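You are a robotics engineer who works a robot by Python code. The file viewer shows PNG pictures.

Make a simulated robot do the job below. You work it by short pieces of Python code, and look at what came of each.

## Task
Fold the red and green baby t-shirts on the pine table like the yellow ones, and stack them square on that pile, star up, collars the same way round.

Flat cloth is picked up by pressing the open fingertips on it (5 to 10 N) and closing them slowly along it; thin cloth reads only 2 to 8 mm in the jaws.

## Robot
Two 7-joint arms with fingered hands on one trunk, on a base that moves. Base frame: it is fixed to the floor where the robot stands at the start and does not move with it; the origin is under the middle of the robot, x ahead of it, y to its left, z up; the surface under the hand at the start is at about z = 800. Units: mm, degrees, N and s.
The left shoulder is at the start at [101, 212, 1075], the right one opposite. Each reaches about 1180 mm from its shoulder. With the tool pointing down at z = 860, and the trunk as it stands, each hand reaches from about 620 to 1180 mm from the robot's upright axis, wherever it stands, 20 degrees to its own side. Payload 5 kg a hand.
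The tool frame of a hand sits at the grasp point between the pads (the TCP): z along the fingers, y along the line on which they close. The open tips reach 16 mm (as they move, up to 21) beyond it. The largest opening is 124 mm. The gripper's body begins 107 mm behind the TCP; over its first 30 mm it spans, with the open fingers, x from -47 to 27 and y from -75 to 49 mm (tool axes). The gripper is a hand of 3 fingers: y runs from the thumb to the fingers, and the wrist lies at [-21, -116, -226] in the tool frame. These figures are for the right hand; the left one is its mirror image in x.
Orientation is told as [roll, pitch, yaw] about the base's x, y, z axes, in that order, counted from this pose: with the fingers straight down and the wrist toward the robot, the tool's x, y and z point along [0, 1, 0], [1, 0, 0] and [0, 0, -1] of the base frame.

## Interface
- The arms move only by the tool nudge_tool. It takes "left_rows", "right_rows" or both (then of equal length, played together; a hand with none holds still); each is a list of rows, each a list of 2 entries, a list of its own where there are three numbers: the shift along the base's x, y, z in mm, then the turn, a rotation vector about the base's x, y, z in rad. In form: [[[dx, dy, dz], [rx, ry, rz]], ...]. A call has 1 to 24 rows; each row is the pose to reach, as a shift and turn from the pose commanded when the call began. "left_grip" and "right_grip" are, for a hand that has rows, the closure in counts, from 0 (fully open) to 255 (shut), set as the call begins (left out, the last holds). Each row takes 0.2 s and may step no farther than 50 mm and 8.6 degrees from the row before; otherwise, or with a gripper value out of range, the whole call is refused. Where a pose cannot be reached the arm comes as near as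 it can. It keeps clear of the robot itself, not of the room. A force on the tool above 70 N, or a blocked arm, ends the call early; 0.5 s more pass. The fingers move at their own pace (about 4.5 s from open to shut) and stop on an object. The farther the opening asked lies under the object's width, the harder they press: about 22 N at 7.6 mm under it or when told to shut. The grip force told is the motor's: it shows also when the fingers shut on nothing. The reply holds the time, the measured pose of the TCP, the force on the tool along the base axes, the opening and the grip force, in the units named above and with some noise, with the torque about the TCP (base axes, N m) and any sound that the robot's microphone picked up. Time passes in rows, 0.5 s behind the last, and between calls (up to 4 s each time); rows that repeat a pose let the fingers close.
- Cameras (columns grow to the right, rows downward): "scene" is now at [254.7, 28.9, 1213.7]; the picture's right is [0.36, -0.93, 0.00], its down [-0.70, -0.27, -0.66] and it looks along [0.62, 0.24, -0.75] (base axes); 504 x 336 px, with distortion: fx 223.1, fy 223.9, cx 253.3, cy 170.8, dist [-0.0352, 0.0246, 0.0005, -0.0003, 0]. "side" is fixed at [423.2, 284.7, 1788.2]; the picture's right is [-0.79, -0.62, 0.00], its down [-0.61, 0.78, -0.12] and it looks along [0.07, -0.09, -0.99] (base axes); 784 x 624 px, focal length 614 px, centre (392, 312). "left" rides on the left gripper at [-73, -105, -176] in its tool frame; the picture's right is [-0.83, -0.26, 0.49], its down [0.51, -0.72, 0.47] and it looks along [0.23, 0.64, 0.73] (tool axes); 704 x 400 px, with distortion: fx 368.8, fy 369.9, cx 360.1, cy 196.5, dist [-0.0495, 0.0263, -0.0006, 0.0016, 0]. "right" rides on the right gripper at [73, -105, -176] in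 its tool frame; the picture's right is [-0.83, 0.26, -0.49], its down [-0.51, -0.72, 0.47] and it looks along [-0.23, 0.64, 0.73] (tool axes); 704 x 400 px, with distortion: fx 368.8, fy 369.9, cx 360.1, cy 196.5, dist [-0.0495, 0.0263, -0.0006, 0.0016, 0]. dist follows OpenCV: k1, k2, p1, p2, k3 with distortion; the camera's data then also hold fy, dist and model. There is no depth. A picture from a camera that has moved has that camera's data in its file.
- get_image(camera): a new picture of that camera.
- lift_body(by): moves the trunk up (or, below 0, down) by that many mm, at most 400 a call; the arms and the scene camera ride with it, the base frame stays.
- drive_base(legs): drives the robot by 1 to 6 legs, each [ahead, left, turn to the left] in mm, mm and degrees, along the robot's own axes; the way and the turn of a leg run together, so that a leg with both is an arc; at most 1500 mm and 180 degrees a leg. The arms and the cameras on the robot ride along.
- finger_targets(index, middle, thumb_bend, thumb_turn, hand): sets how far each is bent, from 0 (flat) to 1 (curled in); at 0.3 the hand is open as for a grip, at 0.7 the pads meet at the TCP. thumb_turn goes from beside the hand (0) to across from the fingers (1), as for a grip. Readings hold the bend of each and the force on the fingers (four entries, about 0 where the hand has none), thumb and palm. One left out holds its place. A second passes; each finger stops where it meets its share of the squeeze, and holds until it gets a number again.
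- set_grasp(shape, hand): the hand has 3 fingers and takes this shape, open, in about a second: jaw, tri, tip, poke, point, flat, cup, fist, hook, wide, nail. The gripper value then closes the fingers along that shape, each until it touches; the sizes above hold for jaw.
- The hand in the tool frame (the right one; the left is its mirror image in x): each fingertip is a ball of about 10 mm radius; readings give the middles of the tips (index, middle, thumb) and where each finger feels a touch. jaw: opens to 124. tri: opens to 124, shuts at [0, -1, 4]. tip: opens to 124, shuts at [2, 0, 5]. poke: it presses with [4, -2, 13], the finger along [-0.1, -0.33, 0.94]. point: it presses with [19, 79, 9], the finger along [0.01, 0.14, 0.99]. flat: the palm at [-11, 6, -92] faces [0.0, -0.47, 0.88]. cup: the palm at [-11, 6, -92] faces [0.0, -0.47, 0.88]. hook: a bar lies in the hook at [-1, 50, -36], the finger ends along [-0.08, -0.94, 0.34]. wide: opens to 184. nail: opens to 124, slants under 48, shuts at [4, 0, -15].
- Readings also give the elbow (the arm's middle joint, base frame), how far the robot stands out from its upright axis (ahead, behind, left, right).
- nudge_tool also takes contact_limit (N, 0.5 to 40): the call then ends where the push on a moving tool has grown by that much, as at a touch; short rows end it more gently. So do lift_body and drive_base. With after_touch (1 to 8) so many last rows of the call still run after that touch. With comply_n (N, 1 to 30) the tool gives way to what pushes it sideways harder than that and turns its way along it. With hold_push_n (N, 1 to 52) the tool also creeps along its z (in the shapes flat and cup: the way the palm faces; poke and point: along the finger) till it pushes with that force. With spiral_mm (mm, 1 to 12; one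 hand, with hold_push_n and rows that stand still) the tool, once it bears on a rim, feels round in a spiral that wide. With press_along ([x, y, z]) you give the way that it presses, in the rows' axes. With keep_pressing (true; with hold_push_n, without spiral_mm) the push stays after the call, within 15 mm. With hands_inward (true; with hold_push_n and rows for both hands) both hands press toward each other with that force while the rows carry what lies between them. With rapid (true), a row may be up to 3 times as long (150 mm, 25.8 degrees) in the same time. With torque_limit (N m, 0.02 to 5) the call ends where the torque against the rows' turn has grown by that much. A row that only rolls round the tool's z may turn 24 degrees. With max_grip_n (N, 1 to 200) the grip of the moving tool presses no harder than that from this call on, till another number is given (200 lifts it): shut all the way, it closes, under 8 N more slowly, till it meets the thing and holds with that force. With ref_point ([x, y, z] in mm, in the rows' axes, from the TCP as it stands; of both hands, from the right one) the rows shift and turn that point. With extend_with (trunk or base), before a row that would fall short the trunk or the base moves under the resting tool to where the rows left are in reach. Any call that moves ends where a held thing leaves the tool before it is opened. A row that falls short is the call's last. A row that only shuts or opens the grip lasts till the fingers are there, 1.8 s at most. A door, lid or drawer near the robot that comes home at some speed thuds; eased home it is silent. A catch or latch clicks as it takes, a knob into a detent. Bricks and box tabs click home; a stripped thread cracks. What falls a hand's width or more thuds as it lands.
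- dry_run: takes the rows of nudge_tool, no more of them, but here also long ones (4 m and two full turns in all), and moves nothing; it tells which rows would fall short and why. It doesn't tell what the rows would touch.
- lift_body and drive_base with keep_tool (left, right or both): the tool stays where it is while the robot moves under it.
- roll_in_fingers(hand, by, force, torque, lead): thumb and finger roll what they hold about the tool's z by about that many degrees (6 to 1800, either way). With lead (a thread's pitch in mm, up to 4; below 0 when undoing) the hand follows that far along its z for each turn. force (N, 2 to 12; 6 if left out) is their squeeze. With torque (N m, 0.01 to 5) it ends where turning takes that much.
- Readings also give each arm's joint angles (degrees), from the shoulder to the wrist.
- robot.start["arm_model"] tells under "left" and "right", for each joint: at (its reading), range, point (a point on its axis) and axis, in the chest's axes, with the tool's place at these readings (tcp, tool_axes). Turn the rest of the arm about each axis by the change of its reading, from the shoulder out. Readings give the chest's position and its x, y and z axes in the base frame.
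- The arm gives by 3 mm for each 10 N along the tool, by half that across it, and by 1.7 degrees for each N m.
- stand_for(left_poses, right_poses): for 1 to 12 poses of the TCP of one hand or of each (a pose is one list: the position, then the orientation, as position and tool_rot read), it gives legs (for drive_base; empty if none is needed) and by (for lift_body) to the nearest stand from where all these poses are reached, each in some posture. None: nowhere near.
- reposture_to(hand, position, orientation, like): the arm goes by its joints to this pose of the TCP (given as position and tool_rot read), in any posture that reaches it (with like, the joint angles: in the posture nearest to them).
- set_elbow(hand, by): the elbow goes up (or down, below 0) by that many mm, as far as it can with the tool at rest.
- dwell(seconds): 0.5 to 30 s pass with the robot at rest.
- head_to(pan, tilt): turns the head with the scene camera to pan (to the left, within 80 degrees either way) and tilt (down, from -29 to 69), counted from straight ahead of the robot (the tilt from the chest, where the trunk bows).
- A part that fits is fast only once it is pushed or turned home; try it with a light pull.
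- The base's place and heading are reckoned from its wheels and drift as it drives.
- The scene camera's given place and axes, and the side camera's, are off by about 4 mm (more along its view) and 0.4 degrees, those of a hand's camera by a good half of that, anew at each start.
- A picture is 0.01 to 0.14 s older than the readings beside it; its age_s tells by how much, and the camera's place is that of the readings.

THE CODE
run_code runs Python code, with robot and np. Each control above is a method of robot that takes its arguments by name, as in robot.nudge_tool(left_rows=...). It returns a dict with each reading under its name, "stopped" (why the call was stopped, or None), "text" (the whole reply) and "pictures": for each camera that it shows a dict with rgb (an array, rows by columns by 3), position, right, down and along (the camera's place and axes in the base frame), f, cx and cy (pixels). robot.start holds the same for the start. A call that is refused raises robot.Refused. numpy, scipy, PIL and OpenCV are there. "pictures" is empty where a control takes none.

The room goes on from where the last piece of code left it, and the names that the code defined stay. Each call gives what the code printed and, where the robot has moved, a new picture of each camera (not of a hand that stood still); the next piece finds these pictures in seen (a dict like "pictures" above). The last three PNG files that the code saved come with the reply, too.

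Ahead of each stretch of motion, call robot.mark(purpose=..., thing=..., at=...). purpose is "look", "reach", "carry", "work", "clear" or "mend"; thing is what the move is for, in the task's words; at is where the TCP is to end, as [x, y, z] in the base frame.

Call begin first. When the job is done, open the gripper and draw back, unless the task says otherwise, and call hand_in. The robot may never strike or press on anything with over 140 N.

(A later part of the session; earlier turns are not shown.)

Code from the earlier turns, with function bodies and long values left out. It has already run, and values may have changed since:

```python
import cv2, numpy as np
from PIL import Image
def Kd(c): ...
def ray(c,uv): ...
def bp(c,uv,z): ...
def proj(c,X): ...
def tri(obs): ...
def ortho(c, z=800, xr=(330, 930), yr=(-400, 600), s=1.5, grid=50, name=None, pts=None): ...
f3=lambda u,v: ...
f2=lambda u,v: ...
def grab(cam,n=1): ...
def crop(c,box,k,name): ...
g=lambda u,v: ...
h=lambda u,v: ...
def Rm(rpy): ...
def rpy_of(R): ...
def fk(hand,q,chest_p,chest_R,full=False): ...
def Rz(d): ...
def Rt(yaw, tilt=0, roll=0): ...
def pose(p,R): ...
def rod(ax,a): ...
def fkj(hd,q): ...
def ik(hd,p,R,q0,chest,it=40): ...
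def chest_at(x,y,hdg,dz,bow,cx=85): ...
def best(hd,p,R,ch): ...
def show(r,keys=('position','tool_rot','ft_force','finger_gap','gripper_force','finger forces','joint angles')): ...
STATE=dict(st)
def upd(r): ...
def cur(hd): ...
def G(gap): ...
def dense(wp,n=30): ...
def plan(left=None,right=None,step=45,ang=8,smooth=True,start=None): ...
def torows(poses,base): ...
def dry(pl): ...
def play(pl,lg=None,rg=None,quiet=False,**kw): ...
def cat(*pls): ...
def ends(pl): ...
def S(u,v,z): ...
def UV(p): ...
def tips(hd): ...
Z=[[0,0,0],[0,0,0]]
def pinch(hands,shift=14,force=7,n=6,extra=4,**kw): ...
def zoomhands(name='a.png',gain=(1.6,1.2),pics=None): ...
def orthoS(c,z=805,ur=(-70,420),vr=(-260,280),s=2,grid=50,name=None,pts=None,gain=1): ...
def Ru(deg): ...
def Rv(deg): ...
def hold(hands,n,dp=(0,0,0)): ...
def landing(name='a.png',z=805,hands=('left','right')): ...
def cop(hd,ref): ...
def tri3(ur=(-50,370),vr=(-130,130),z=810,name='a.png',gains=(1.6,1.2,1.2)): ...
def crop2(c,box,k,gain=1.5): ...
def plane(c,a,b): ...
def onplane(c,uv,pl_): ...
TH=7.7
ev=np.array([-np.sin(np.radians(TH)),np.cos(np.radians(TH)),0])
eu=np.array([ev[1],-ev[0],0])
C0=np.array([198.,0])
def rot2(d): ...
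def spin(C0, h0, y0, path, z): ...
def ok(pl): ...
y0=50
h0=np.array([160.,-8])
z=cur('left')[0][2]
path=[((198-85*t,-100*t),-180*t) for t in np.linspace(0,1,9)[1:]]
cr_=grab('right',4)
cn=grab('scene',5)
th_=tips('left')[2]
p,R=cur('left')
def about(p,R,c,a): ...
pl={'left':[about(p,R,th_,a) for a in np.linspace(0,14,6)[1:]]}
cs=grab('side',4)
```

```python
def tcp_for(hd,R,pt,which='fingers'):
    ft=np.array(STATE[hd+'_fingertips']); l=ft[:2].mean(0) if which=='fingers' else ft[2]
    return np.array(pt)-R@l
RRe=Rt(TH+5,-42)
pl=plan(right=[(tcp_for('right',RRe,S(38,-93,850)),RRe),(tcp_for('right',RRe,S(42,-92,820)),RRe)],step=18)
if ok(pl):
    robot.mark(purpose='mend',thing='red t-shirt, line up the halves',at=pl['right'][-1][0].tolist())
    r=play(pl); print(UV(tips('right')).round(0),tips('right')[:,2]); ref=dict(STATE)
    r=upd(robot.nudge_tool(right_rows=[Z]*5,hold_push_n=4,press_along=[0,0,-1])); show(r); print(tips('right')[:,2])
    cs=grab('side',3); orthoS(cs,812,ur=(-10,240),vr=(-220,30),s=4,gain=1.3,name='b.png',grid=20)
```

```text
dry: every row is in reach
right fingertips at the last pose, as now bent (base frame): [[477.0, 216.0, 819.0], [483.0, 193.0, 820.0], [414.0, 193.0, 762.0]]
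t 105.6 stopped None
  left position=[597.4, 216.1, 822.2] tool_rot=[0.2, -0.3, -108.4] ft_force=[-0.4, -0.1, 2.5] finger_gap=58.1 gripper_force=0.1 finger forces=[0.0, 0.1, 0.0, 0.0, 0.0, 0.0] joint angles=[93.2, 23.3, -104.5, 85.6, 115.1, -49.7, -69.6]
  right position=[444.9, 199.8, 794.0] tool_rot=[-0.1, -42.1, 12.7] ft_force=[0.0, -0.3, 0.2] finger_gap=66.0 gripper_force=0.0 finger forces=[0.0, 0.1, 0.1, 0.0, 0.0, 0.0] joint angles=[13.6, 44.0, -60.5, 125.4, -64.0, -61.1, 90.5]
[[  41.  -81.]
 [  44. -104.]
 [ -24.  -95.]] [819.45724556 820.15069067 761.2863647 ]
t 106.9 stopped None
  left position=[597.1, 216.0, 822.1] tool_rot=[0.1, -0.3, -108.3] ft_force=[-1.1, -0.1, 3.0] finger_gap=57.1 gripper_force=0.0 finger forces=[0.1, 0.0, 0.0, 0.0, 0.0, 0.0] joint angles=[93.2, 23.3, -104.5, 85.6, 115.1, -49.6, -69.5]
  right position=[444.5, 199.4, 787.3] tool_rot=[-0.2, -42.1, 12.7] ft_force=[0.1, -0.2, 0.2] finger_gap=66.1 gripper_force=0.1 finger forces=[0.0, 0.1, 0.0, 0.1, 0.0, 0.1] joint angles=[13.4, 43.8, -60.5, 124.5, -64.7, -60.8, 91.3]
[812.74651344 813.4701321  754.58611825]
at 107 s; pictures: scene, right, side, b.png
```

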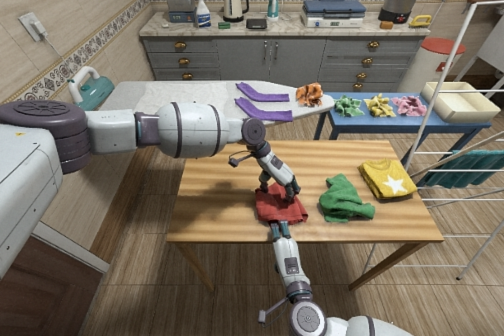

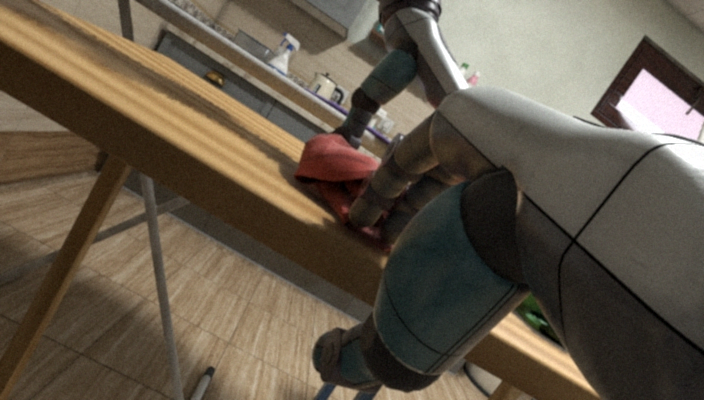

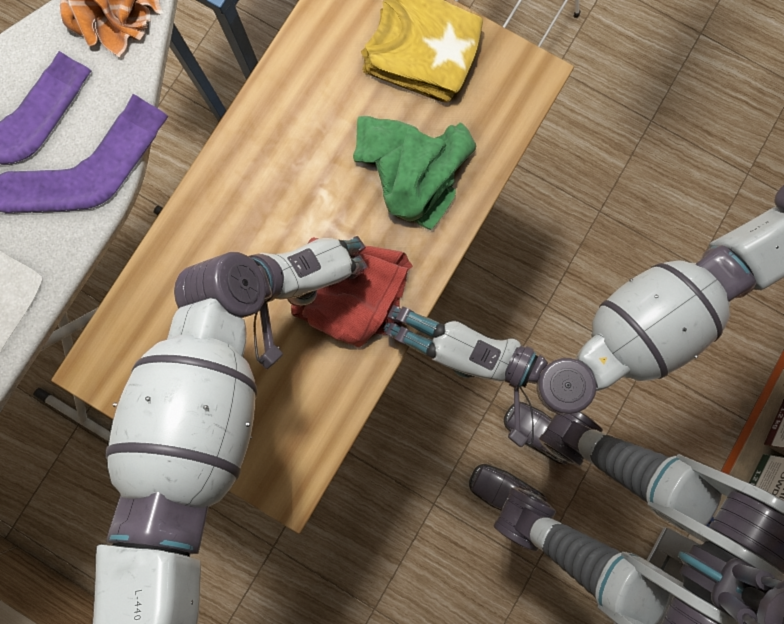

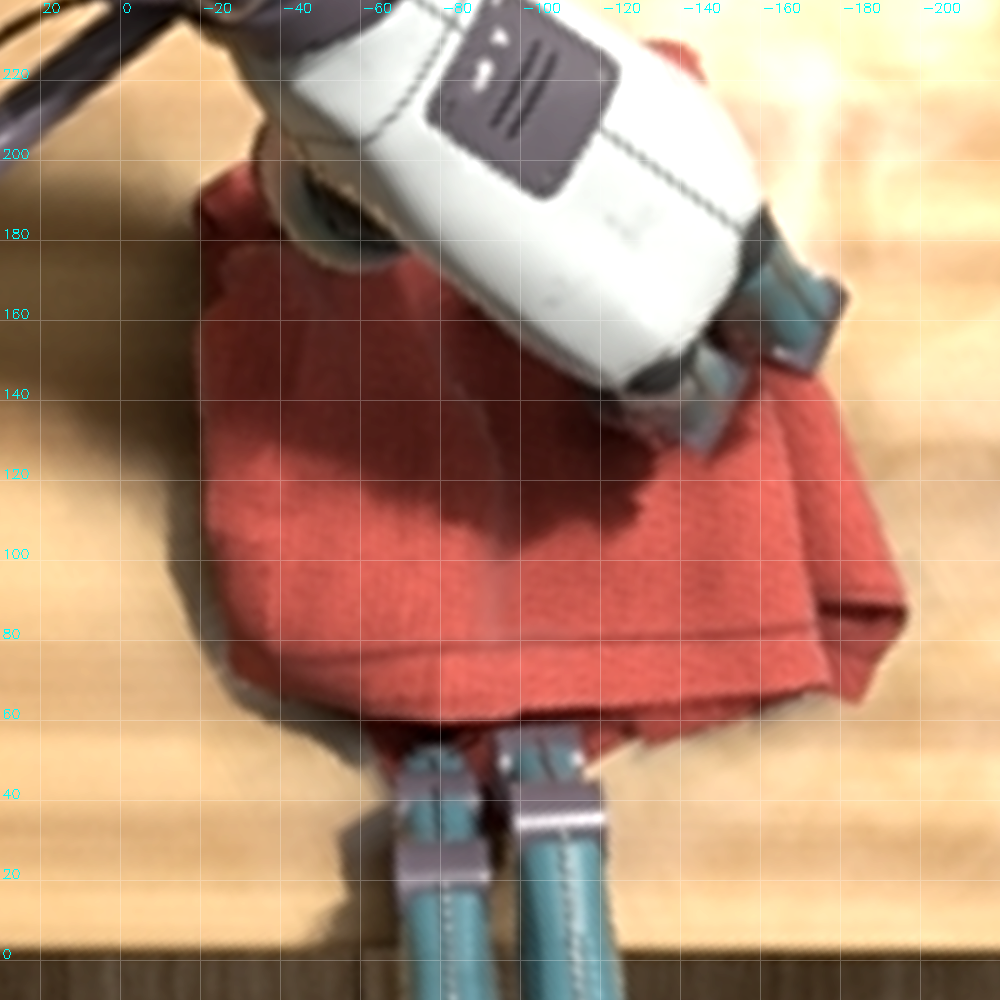

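```python
r=upd(robot.nudge_tool(right_rows=[Z]*5,hold_push_n=4,press_along=[0,0,-1])); show(r); print(tips('right')[:,2])
if STATE['right_ft_force'][2]>2.5:
    th_=tips('left')[2]; p,R=cur('left')
    pl={'left':[about(p+np.array([0,0,1.5]),R,th_,a) for a in np.linspace(0,12,6)[1:]]}
    r=play(pl)
    cs=grab('side',3); orthoS(cs,812,ur=(-10,240),vr=(-220,30),s=4,gain=1.3,name='b.png',grid=20)
```

```text
t 108.5 stopped None
  left position=[597.2, 216.1, 822.1] tool_rot=[0.2, -0.3, -108.3] ft_force=[-0.3, -0.2, 3.0] finger_gap=57.6 gripper_force=0.0 finger forces=[0.0, 0.0, 0.1, 0.0, 0.0, 0.1] joint angles=[93.2, 23.3, -104.5, 85.6, 115.1, -49.6, -69.6]
  right position=[444.6, 199.6, 783.7] tool_rot=[-0.1, -42.4, 12.6] ft_force=[-0.6, -0.4, 4.1] finger_gap=68.7 gripper_force=0.1 finger forces=[0.0, 0.1, 0.0, 0.0, 0.0, 0.0] joint angles=[13.3, 43.6, -60.5, 123.9, -65.4, -60.6, 92.0]
[809.92964232 810.654767   750.82614491]
t 110.2 stopped None
  left position=[604.5, 214.5, 823.3] tool_rot=[0.0, -0.1, -96.5] ft_force=[-0.7, 0.1, 1.4] finger_gap=57.5 gripper_force=0.1 finger forces=[0.1, 0.0, 0.1, 0.0, 0.1, 0.0] joint angles=[94.9, 24.6, -107.1, 88.7, 111.0, -41.3, -55.9]
  right position=[444.8, 199.8, 784.0] tool_rot=[-0.1, -42.4, 12.6] ft_force=[0.5, -0.2, 4.7] finger_gap=68.0 gripper_force=0.0 finger forces=[0.0, 0.1, 0.1, 0.0, 0.0, 0.0] joint angles=[13.3, 43.5, -60.4, 123.9, -65.5, -60.6, 92.0]
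at 111 s; pictures: scene, right, left, side, b.png
```

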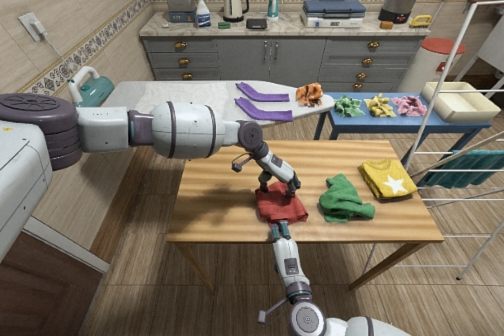

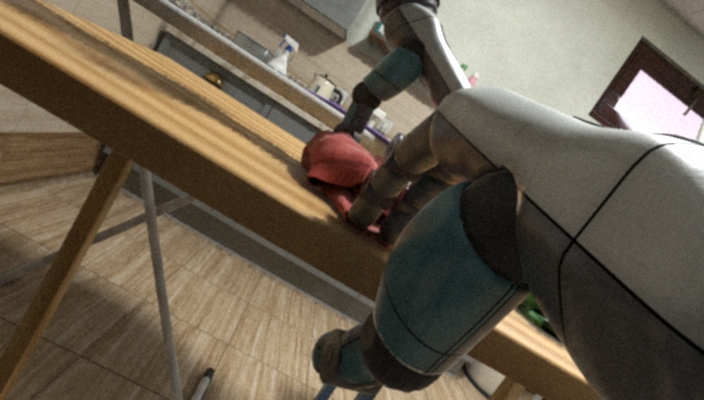

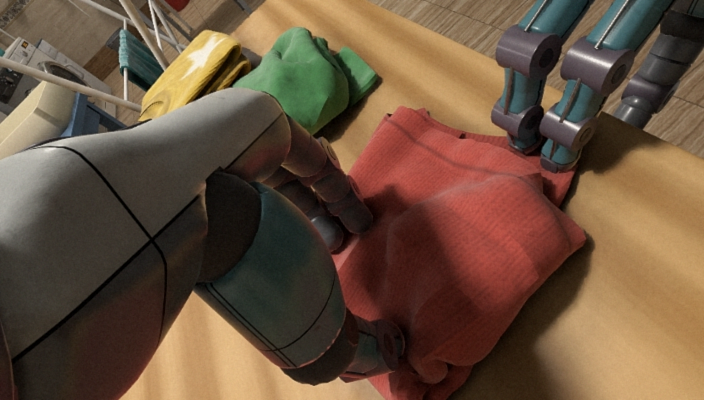

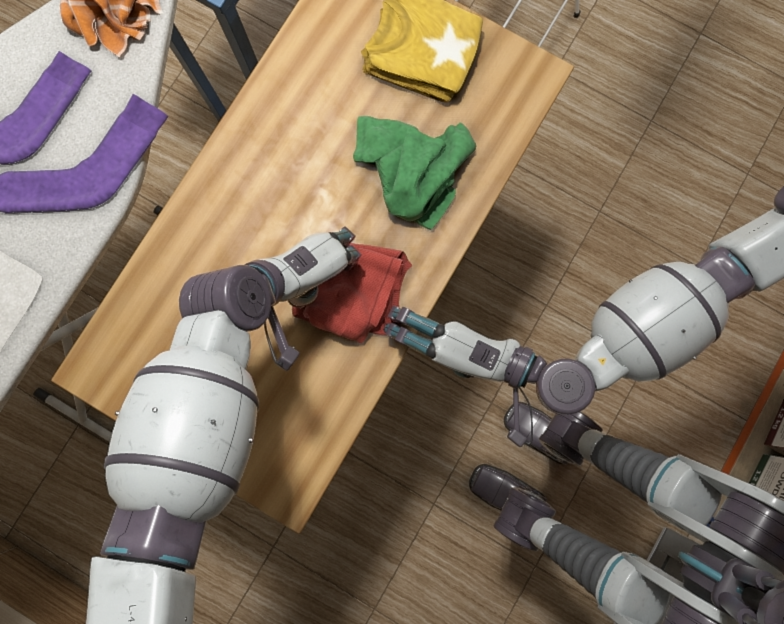

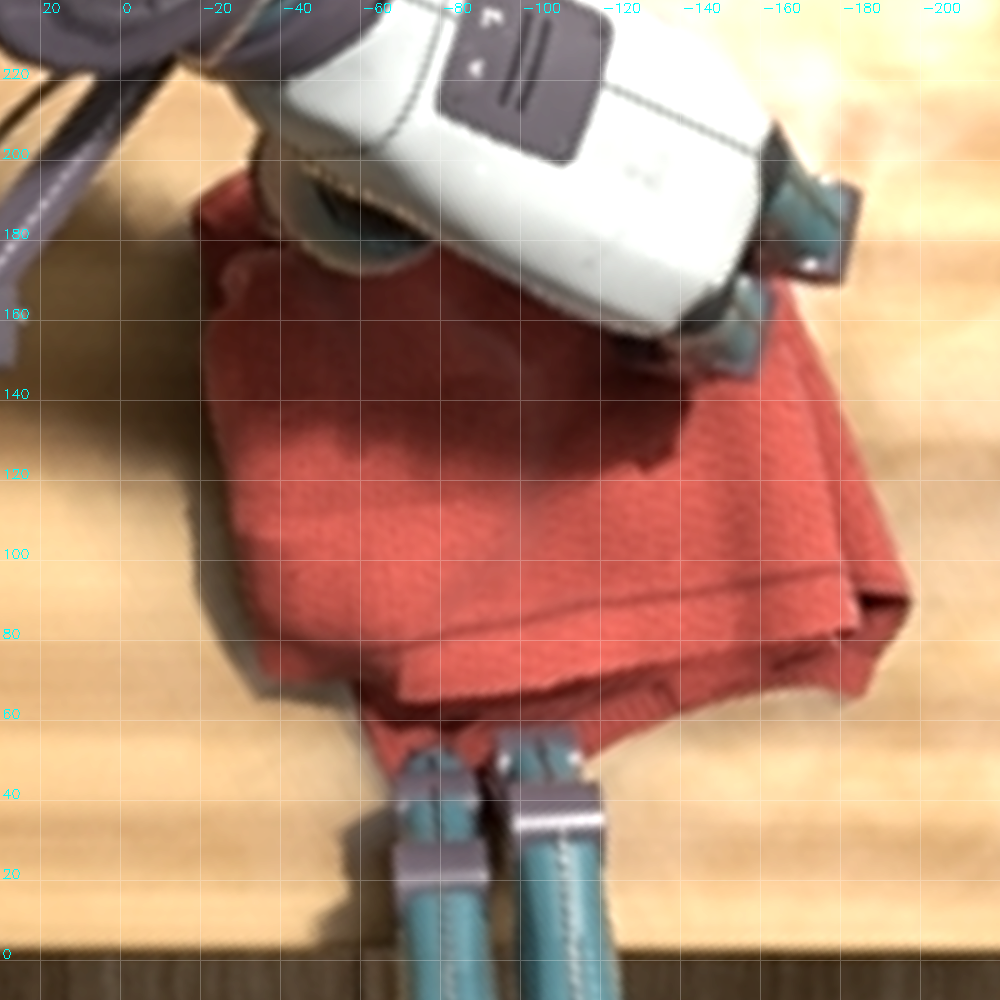

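```python
p,R=cur('left'); dlt=-10*eu-11*ev+np.array([0,0,-0.7])
pl={'left':[(p+dlt*t,R) for t in np.linspace(0,1,5)[1:]]}
r=play(pl)
cs=grab('side',3); orthoS(cs,812,ur=(-10,240),vr=(-220,30),s=4,gain=1.3,name='b.png',grid=20)
```

```text
t 112.4 stopped None
  left position=[596.1, 202.5, 822.7] tool_rot=[0.1, -0.1, -96.5] ft_force=[0.4, 1.1, 1.6] finger_gap=58.1 gripper_force=0.1 finger forces=[0.0, 0.1, 0.0, 0.0, 0.0, 0.0] joint angles=[95.0, 23.9, -107.6, 89.7, 109.6, -40.2, -53.7]
  right position=[444.8, 200.1, 784.0] tool_rot=[-0.1, -42.4, 12.6] ft_force=[0.7, -0.3, 4.9] finger_gap=67.8 gripper_force=0.1 finger forces=[0.0, 0.0, 0.0, 0.1, 0.0, 0.0] joint angles=[13.3, 43.5, -60.4, 123.9, -65.5, -60.6, 91.9]
at 113 s; pictures: scene, left, side, b.png
```

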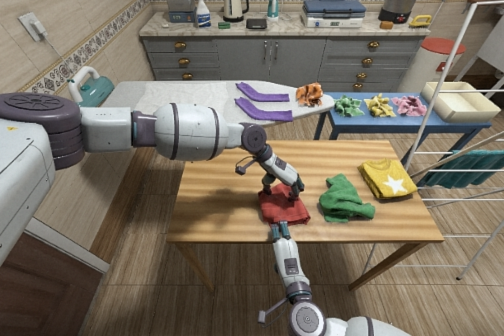

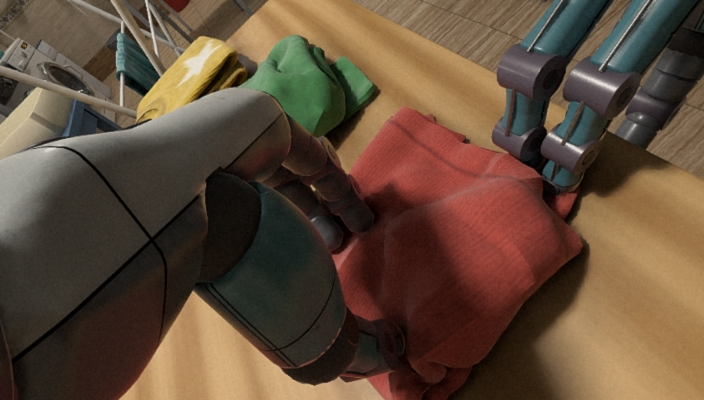

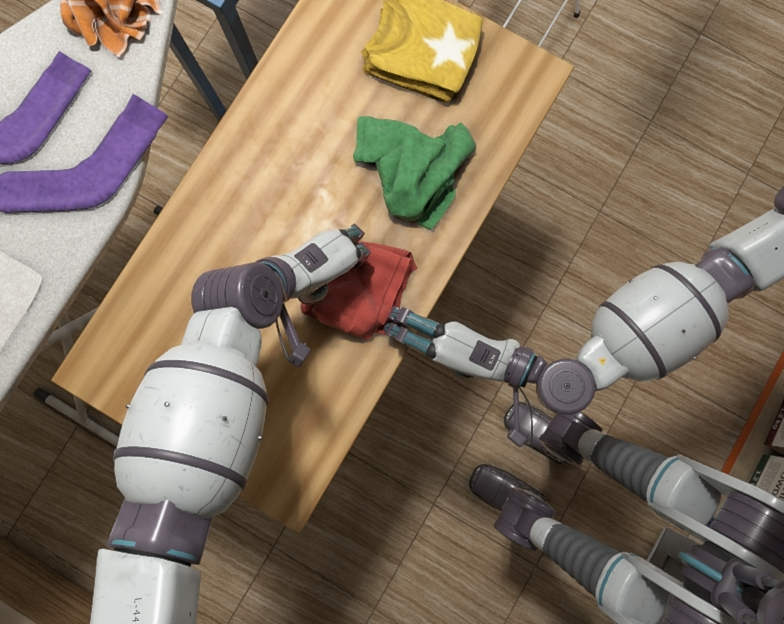

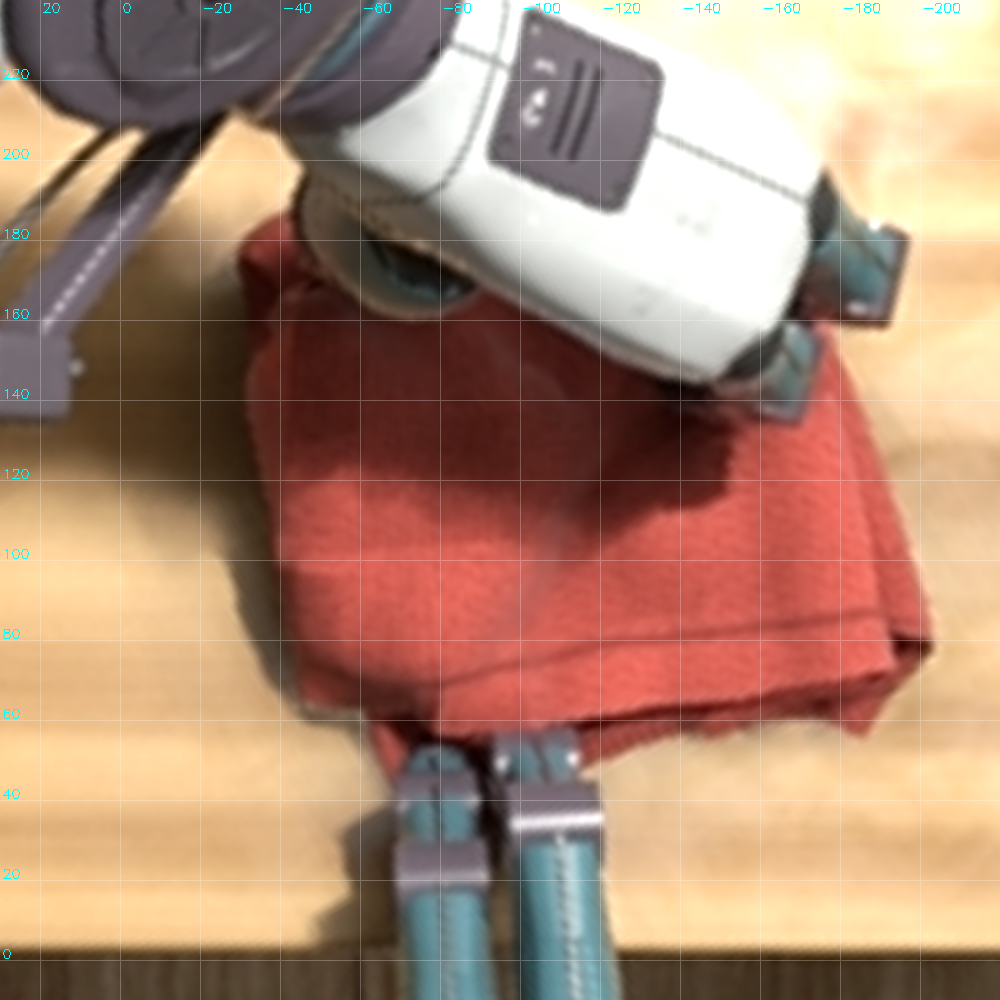

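```python
RRe=Rt(TH+7,-54)
pW=tcp_for('right',RRe,S(-23,-106,783),'thumb')
pR,RR_=cur('right'); p,R=cur('left')
cc=S(54,-141,p[2]); tgt=S(-52,-110,p[2])
def moved(t): 
    a=-10*t; return (cc+(tgt-cc)*t+Rz(a)@(p-cc),Rz(a)@R)
pl1=plan(right=[(pR+np.array([0,0,18]),RR_),(pW,RRe)],step=14,ang=4)
pl2={'left':[moved(t) for t in np.linspace(0,1,11)[1:]]}
full={'left':[(p,R)]*len(pl1['right'])+pl2['left'],'right':pl1['right']+[pl1['right'][-1]]*10}
if ok(full):
    robot.mark(purpose='reach',thing='red t-shirt, collar end',at=pW.tolist())
    r=play(pl1)
    robot.mark(purpose='work',thing='red t-shirt, slide the collar end over the edge',at=pl2['left'][-1][0].tolist())
    r=play(pl2,hold_push_n=3)
    for hd in ('left','right'): print(hd,UV(tips(hd)).round(0).tolist(),tips(hd)[:,2].round(0))
    cs=grab('side',3); orthoS(cs,812,ur=(-100,150),vr=(-220,30),s=4,gain=1.3,name='b.png',grid=20); zoomhands(gain=(1.6,1.5))
```

```text
dry: every row is in reach
left fingertips at the last pose, as now bent (base frame): [[475.0, 167.0, 816.0], [497.0, 159.0, 818.0], [504.0, 239.0, 818.0]]
right fingertips at the last pose, as now bent (base frame): [[466.0, 204.0, 851.0], [473.0, 180.0, 852.0], [416.0, 182.0, 782.0]]
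t 115.3 stopped None
  left position=[596.4, 202.4, 822.7] tool_rot=[0.1, -0.1, -96.5] ft_force=[0.3, 0.8, 2.0] finger_gap=57.6 gripper_force=0.0 finger forces=[0.0, 0.0, 0.1, 0.0, 0.1, 0.0] joint angles=[95.0, 24.0, -107.6, 89.8, 109.6, -40.2, -53.7]
  right position=[439.5, 188.8, 820.2] tool_rot=[-0.1, -53.7, 15.2] ft_force=[0.0, -0.3, -0.4] finger_gap=67.3 gripper_force=0.0 finger forces=[0.1, 0.1, 0.0, 0.1, 0.0, 0.1] joint angles=[11.2, 46.4, -60.5, 123.7, -81.6, -59.8, 102.6]
t 117.9 stopped None
  left position=[493.6, 200.7, 822.7] tool_rot=[-0.1, -0.4, -106.0] ft_force=[2.8, -0.4, 2.9] finger_gap=58.3 gripper_force=0.0 finger forces=[0.0, 0.1, 0.1, 0.1, 0.0, 0.0] joint angles=[94.4, 27.8, -109.1, 102.8, 103.1, -40.4, -52.0]
  right position=[439.0, 189.0, 820.0] tool_rot=[-0.3, -53.8, 15.3] ft_force=[-1.9, 0.3, -0.6] finger_gap=67.2 gripper_force=0.0 finger forces=[0.0, 0.0, 0.1, 0.0, 0.0, 0.0] joint angles=[11.1, 46.3, -60.5, 123.6, -81.9, -59.9, 102.6]
left [[31.0, -130.0], [53.0, -140.0], [71.0, -62.0]] [819. 818. 820.]
right [[28.0, -90.0], [30.0, -114.0], [-24.0, -105.0]] [852. 852. 782.]
at 118 s; pictures: scene, right, left, side, b.png, a.png
```

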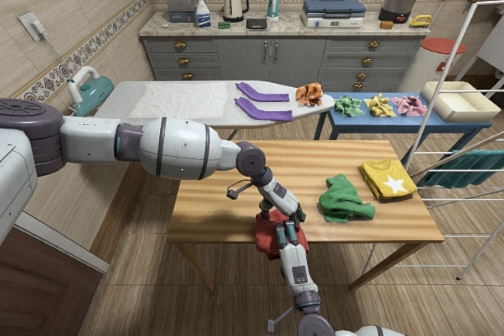

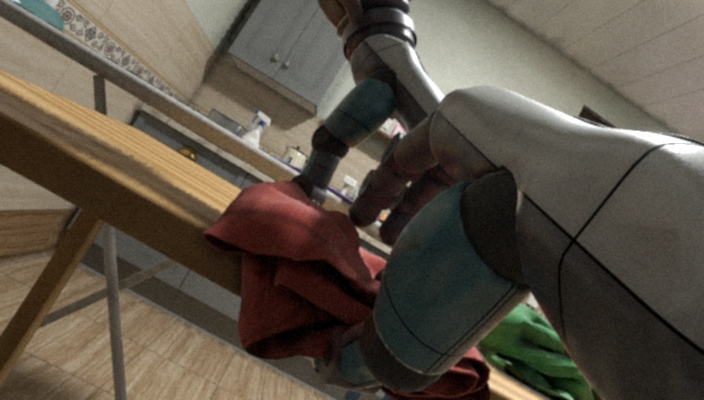

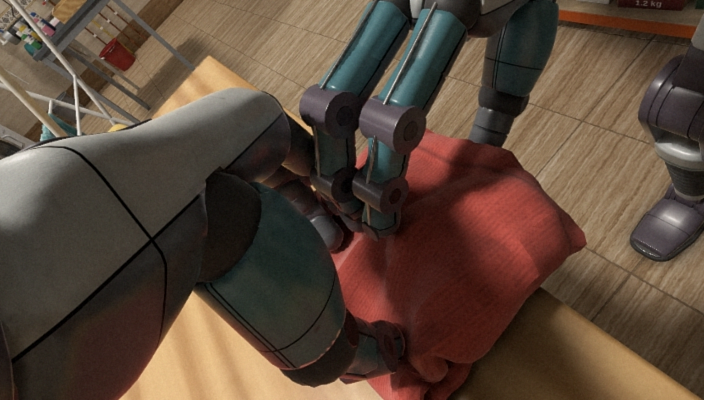

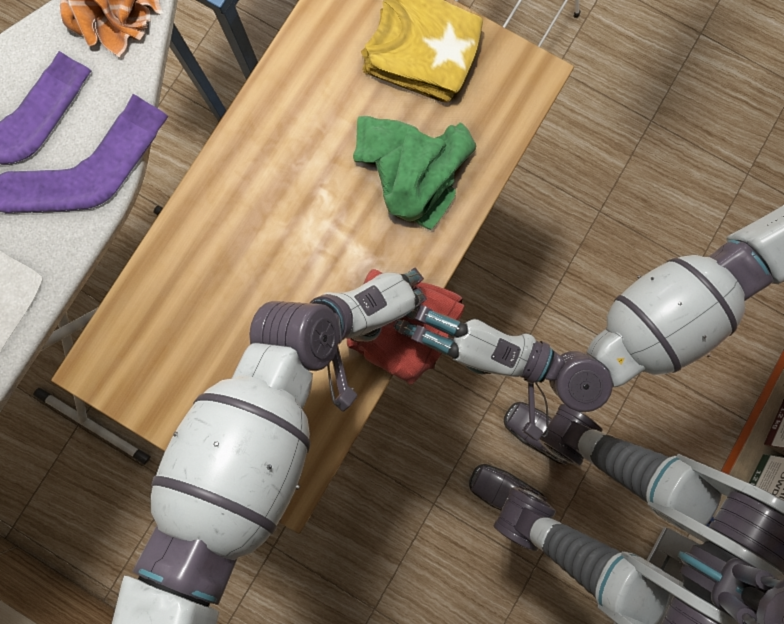

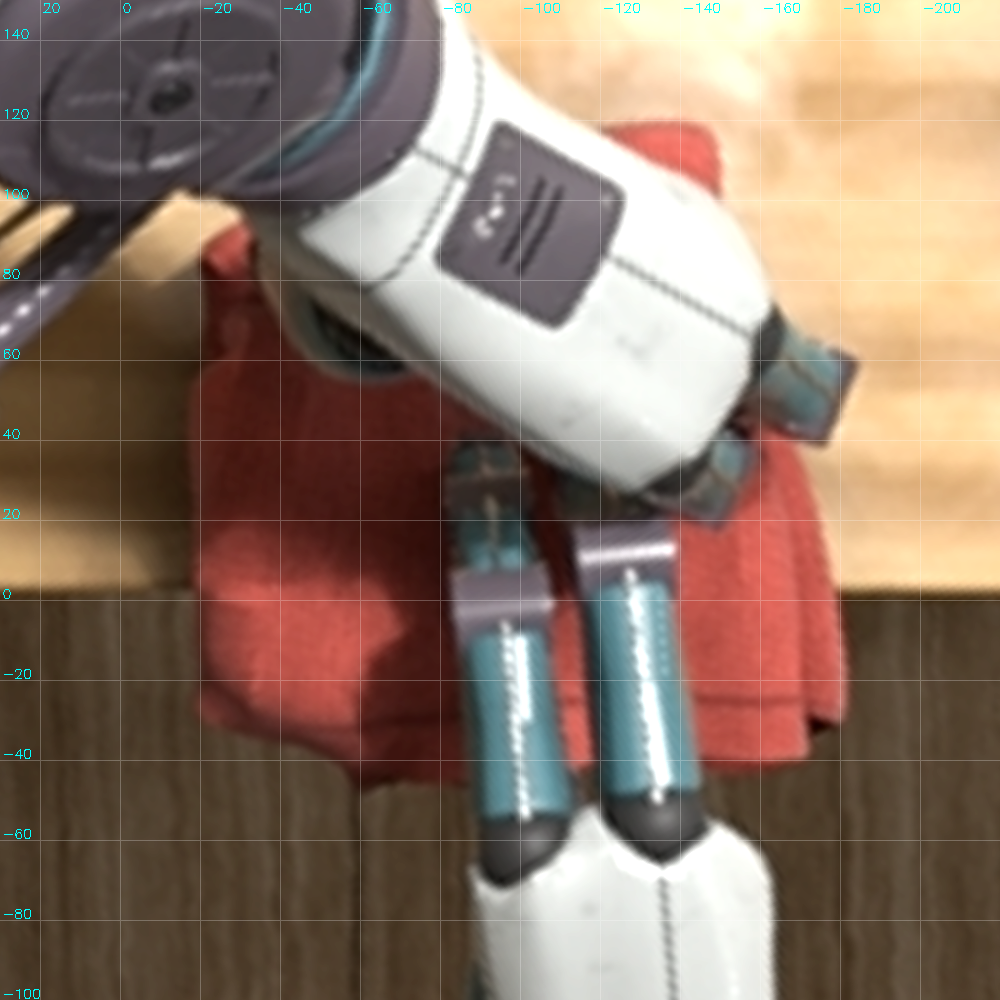

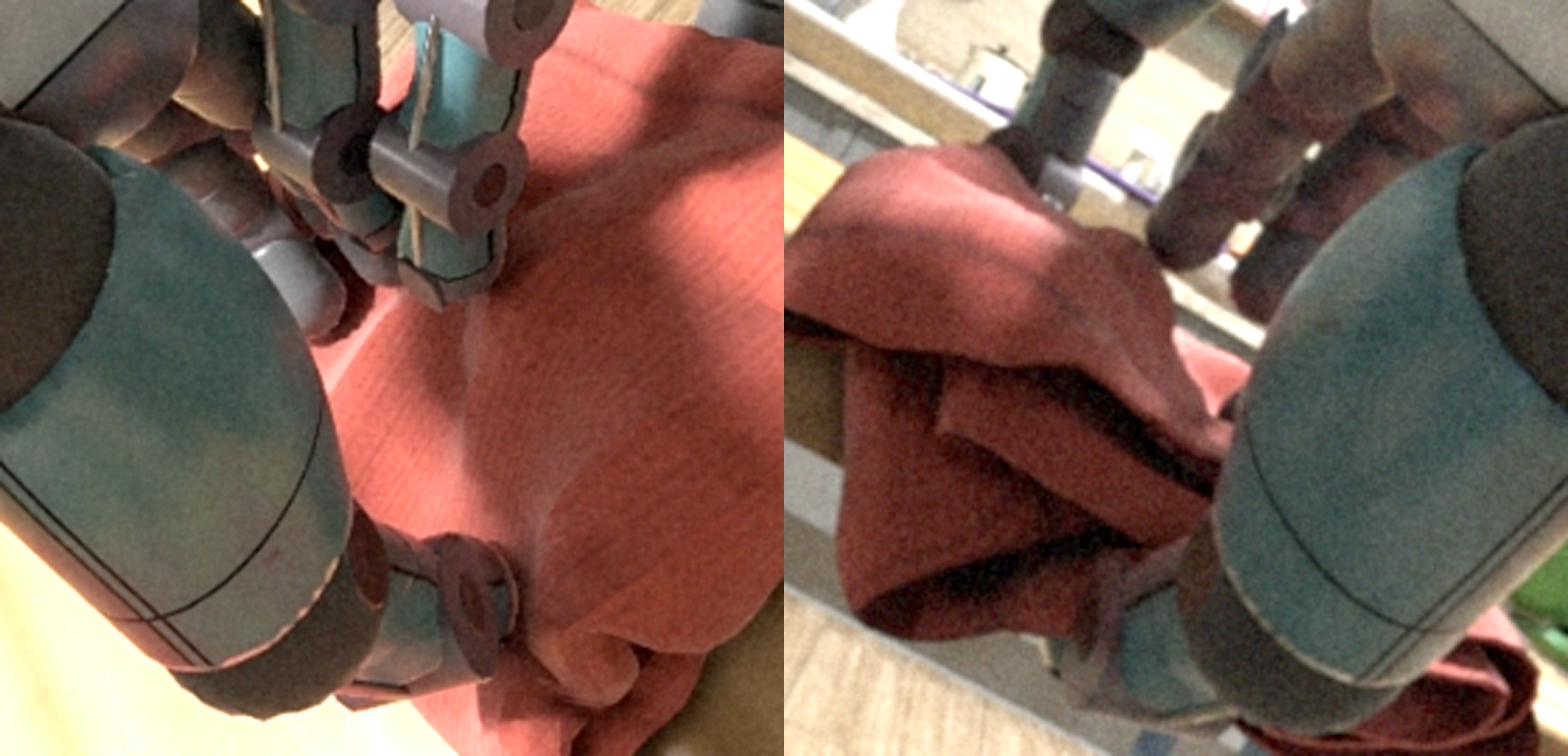

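```python
robot.mark(purpose='work',thing='red t-shirt, grip the collar end',at=S(-20,-104,815).tolist())
p0,R0=cur('right'); p1=S(-20,-104,815)
pl={'right':[(p0+(p1-p0)*min(1,(i+1)/10),RRe) for i in range(14)]}
r=play(pl,rg=255); print(STATE['right_fingertips'])
cs=grab('side',3); orthoS(cs,812,ur=(-100,150),vr=(-220,30),s=4,gain=1.3,name='b.png',grid=20); zoomhands(gain=(1.6,1.5))
```

```text
t 121.1 stopped None
  left position=[492.6, 200.8, 822.6] tool_rot=[0.0, -0.4, -106.2] ft_force=[-0.2, 0.3, 3.1] finger_gap=57.3 gripper_force=0.0 finger forces=[0.0, 0.1, 0.1, 0.0, 0.0, 0.0] joint angles=[94.3, 27.8, -109.2, 102.9, 103.0, -40.4, -52.2]
  right position=[421.2, 184.7, 815.3] tool_rot=[-0.4, -53.9, 14.9] ft_force=[1.6, -0.1, 2.5] finger_gap=0.0 gripper_force=22.1 finger forces=[0.0, 0.1, 0.0, 0.0, 0.0, 0.0] joint angles=[9.9, 46.7, -61.8, 123.7, -84.0, -61.8, 103.6]
[[8.3, 5.0, 5.0], [-15.9, 8.1, 6.2], [0.3, -16.4, 5.2]]
at 121 s; pictures: scene, right, side, b.png, a.png
```

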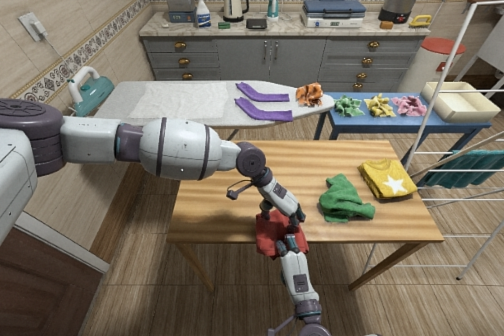

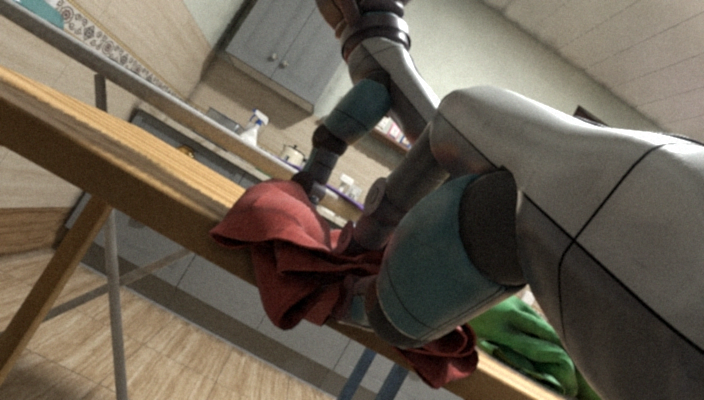

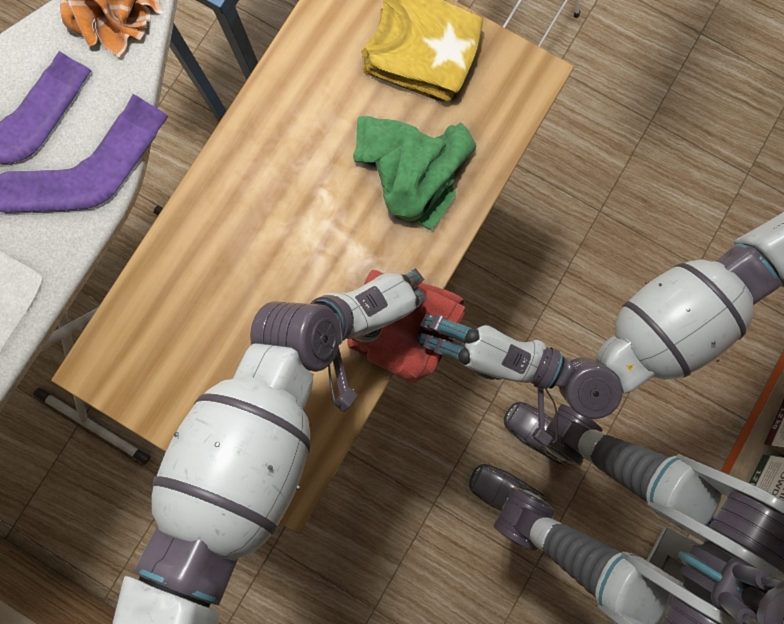

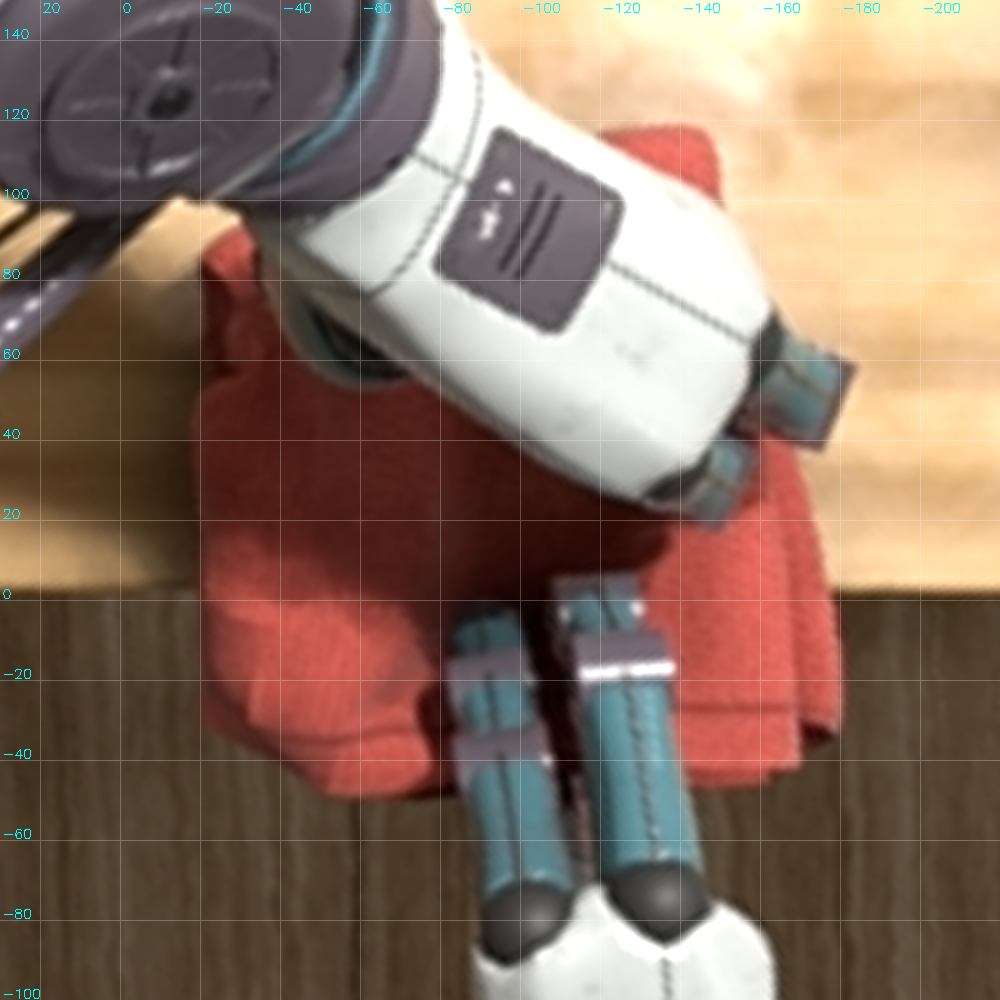

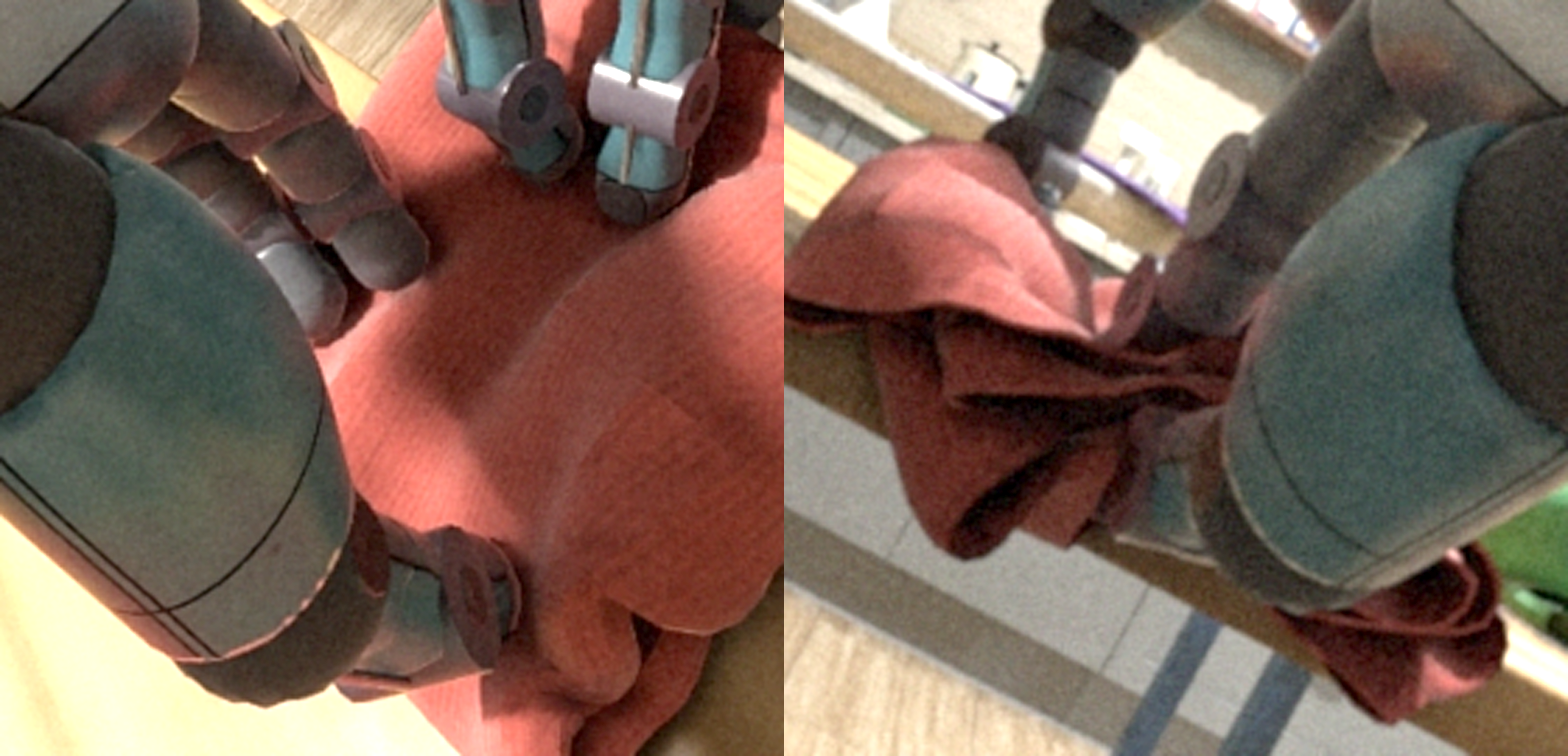

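```python
PY=18.5; PO=np.array([651.,-213,0])+np.array([-2,-2,0])
pu=np.array([np.cos(np.radians(PY)),np.sin(np.radians(PY)),0]); pv=np.array([-pu[1],pu[0],0])
def Q(s,t,z): return PO+pu*s+pv*t+np.array([0,0,z])
def QT(p): d=np.array(p)-PO; return np.array([d@pu,d@pv])
HY=PY+4
pL,RL_=cur('left'); pR,RR_=cur('right')
Lw=[(pL+np.array([0,0,55]),RL_),(S(130,40,930),Rt(TH-90)),(S(170,130,960),Rt(TH-70)),(S(170,150,960),Rt(TH-60))]
Rw=[(pR,RR_),(S(0,-104,870),Rt(TH+7,-45)),(S(60,-108,935),Rt(TH+8,-25)),(S(125,-125,1000),Rt(TH+10,-8))]
carry=[(Q(-20,190,1030),Rt(HY,0)),(Q(0,12,1000),Rt(HY,0))]
lay=[(Q(12,12,972),Rt(HY,8)),(Q(62,12,955),Rt(HY,27)),(Q(110,12,912),Rt(HY,45)),(Q(135,12,870),Rt(HY,55))]
out=[(Q(180,12,880),Rt(HY,52)),(Q(185,12,940),Rt(HY,35))]
p1=plan(left=Lw,right=Rw,step=30,ang=6)
p2=plan(right=carry+lay+out,start=ends(p1))
full={'left':p1['left']+[p1['left'][-1]]*len(p2['right']),'right':p1['right']+p2['right']}
dry(p1); dry(full);
```

```text
dry: every row is in reach
left fingertips at the last pose, as now bent (base frame): [[591.0, 427.0, 953.0], [610.0, 442.0, 953.0], [550.0, 494.0, 955.0]]
right fingertips at the last pose, as now bent (base frame): [[568.0, 194.0, 995.0], [579.0, 171.0, 995.0], [552.0, 178.0, 993.0]]
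dry: every row is in reach
left fingertips at the last pose, as now bent (base frame): [[591.0, 427.0, 953.0], [610.0, 442.0, 953.0], [550.0, 494.0, 955.0]]
right fingertips at the last pose, as now bent (base frame): [[817.0, -136.0, 933.0], [829.0, -158.0, 930.0], [806.0, -151.0, 945.0]]
at 121 s; pictures: scene, side
```

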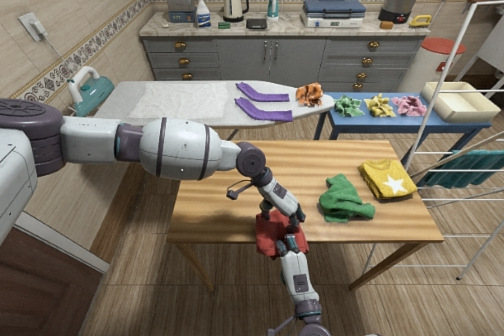

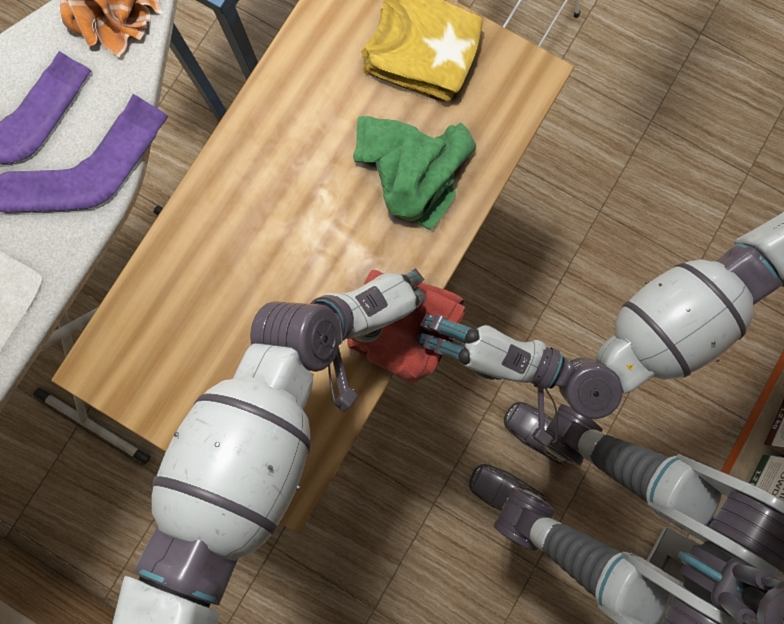

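```python
robot.mark(purpose='carry',thing='red t-shirt',at=Q(135,12,870).tolist())
r=play(p1); print(STATE['right_fingertips'])
Image.fromarray(np.hstack([crop2(grab('scene',3),(230,110,370,250),5.6,1.1),crop2(grab('left'),(420,0,704,284),2.76,1.6)[:784]])).save('a.png') if False else None
Image.fromarray(crop2(grab('scene',3),(230,110,370,250),6,1.1)).save('a.png')
```

```text
t 124.9 stopped None
  left position=[574.7, 461.5, 958.6] tool_rot=[-0.2, 0.1, -52.3] ft_force=[-0.3, 0.0, -0.2] finger_gap=58.1 gripper_force=0.0 finger forces=[0.0, 0.0, 0.1, 0.0, 0.0, 0.0] joint angles=[110.4, 58.1, -112.4, 114.5, 86.2, -34.6, -4.7]
  right position=[566.5, 182.7, 1000.1] tool_rot=[0.2, -8.0, 17.4] ft_force=[0.1, 0.1, -0.2] finger_gap=0.0 gripper_force=22.5 finger forces=[0.0, 0.1, 0.1, 0.1, 0.0, 0.0] joint angles=[50.1, 45.8, -44.6, 136.3, 24.6, -86.9, 52.2]
[[10.2, 2.5, 4.8], [-14.5, 6.3, 5.1], [-0.3, -16.9, 4.2]]
at 125 s; pictures: scene, right, left, side, a.png
```

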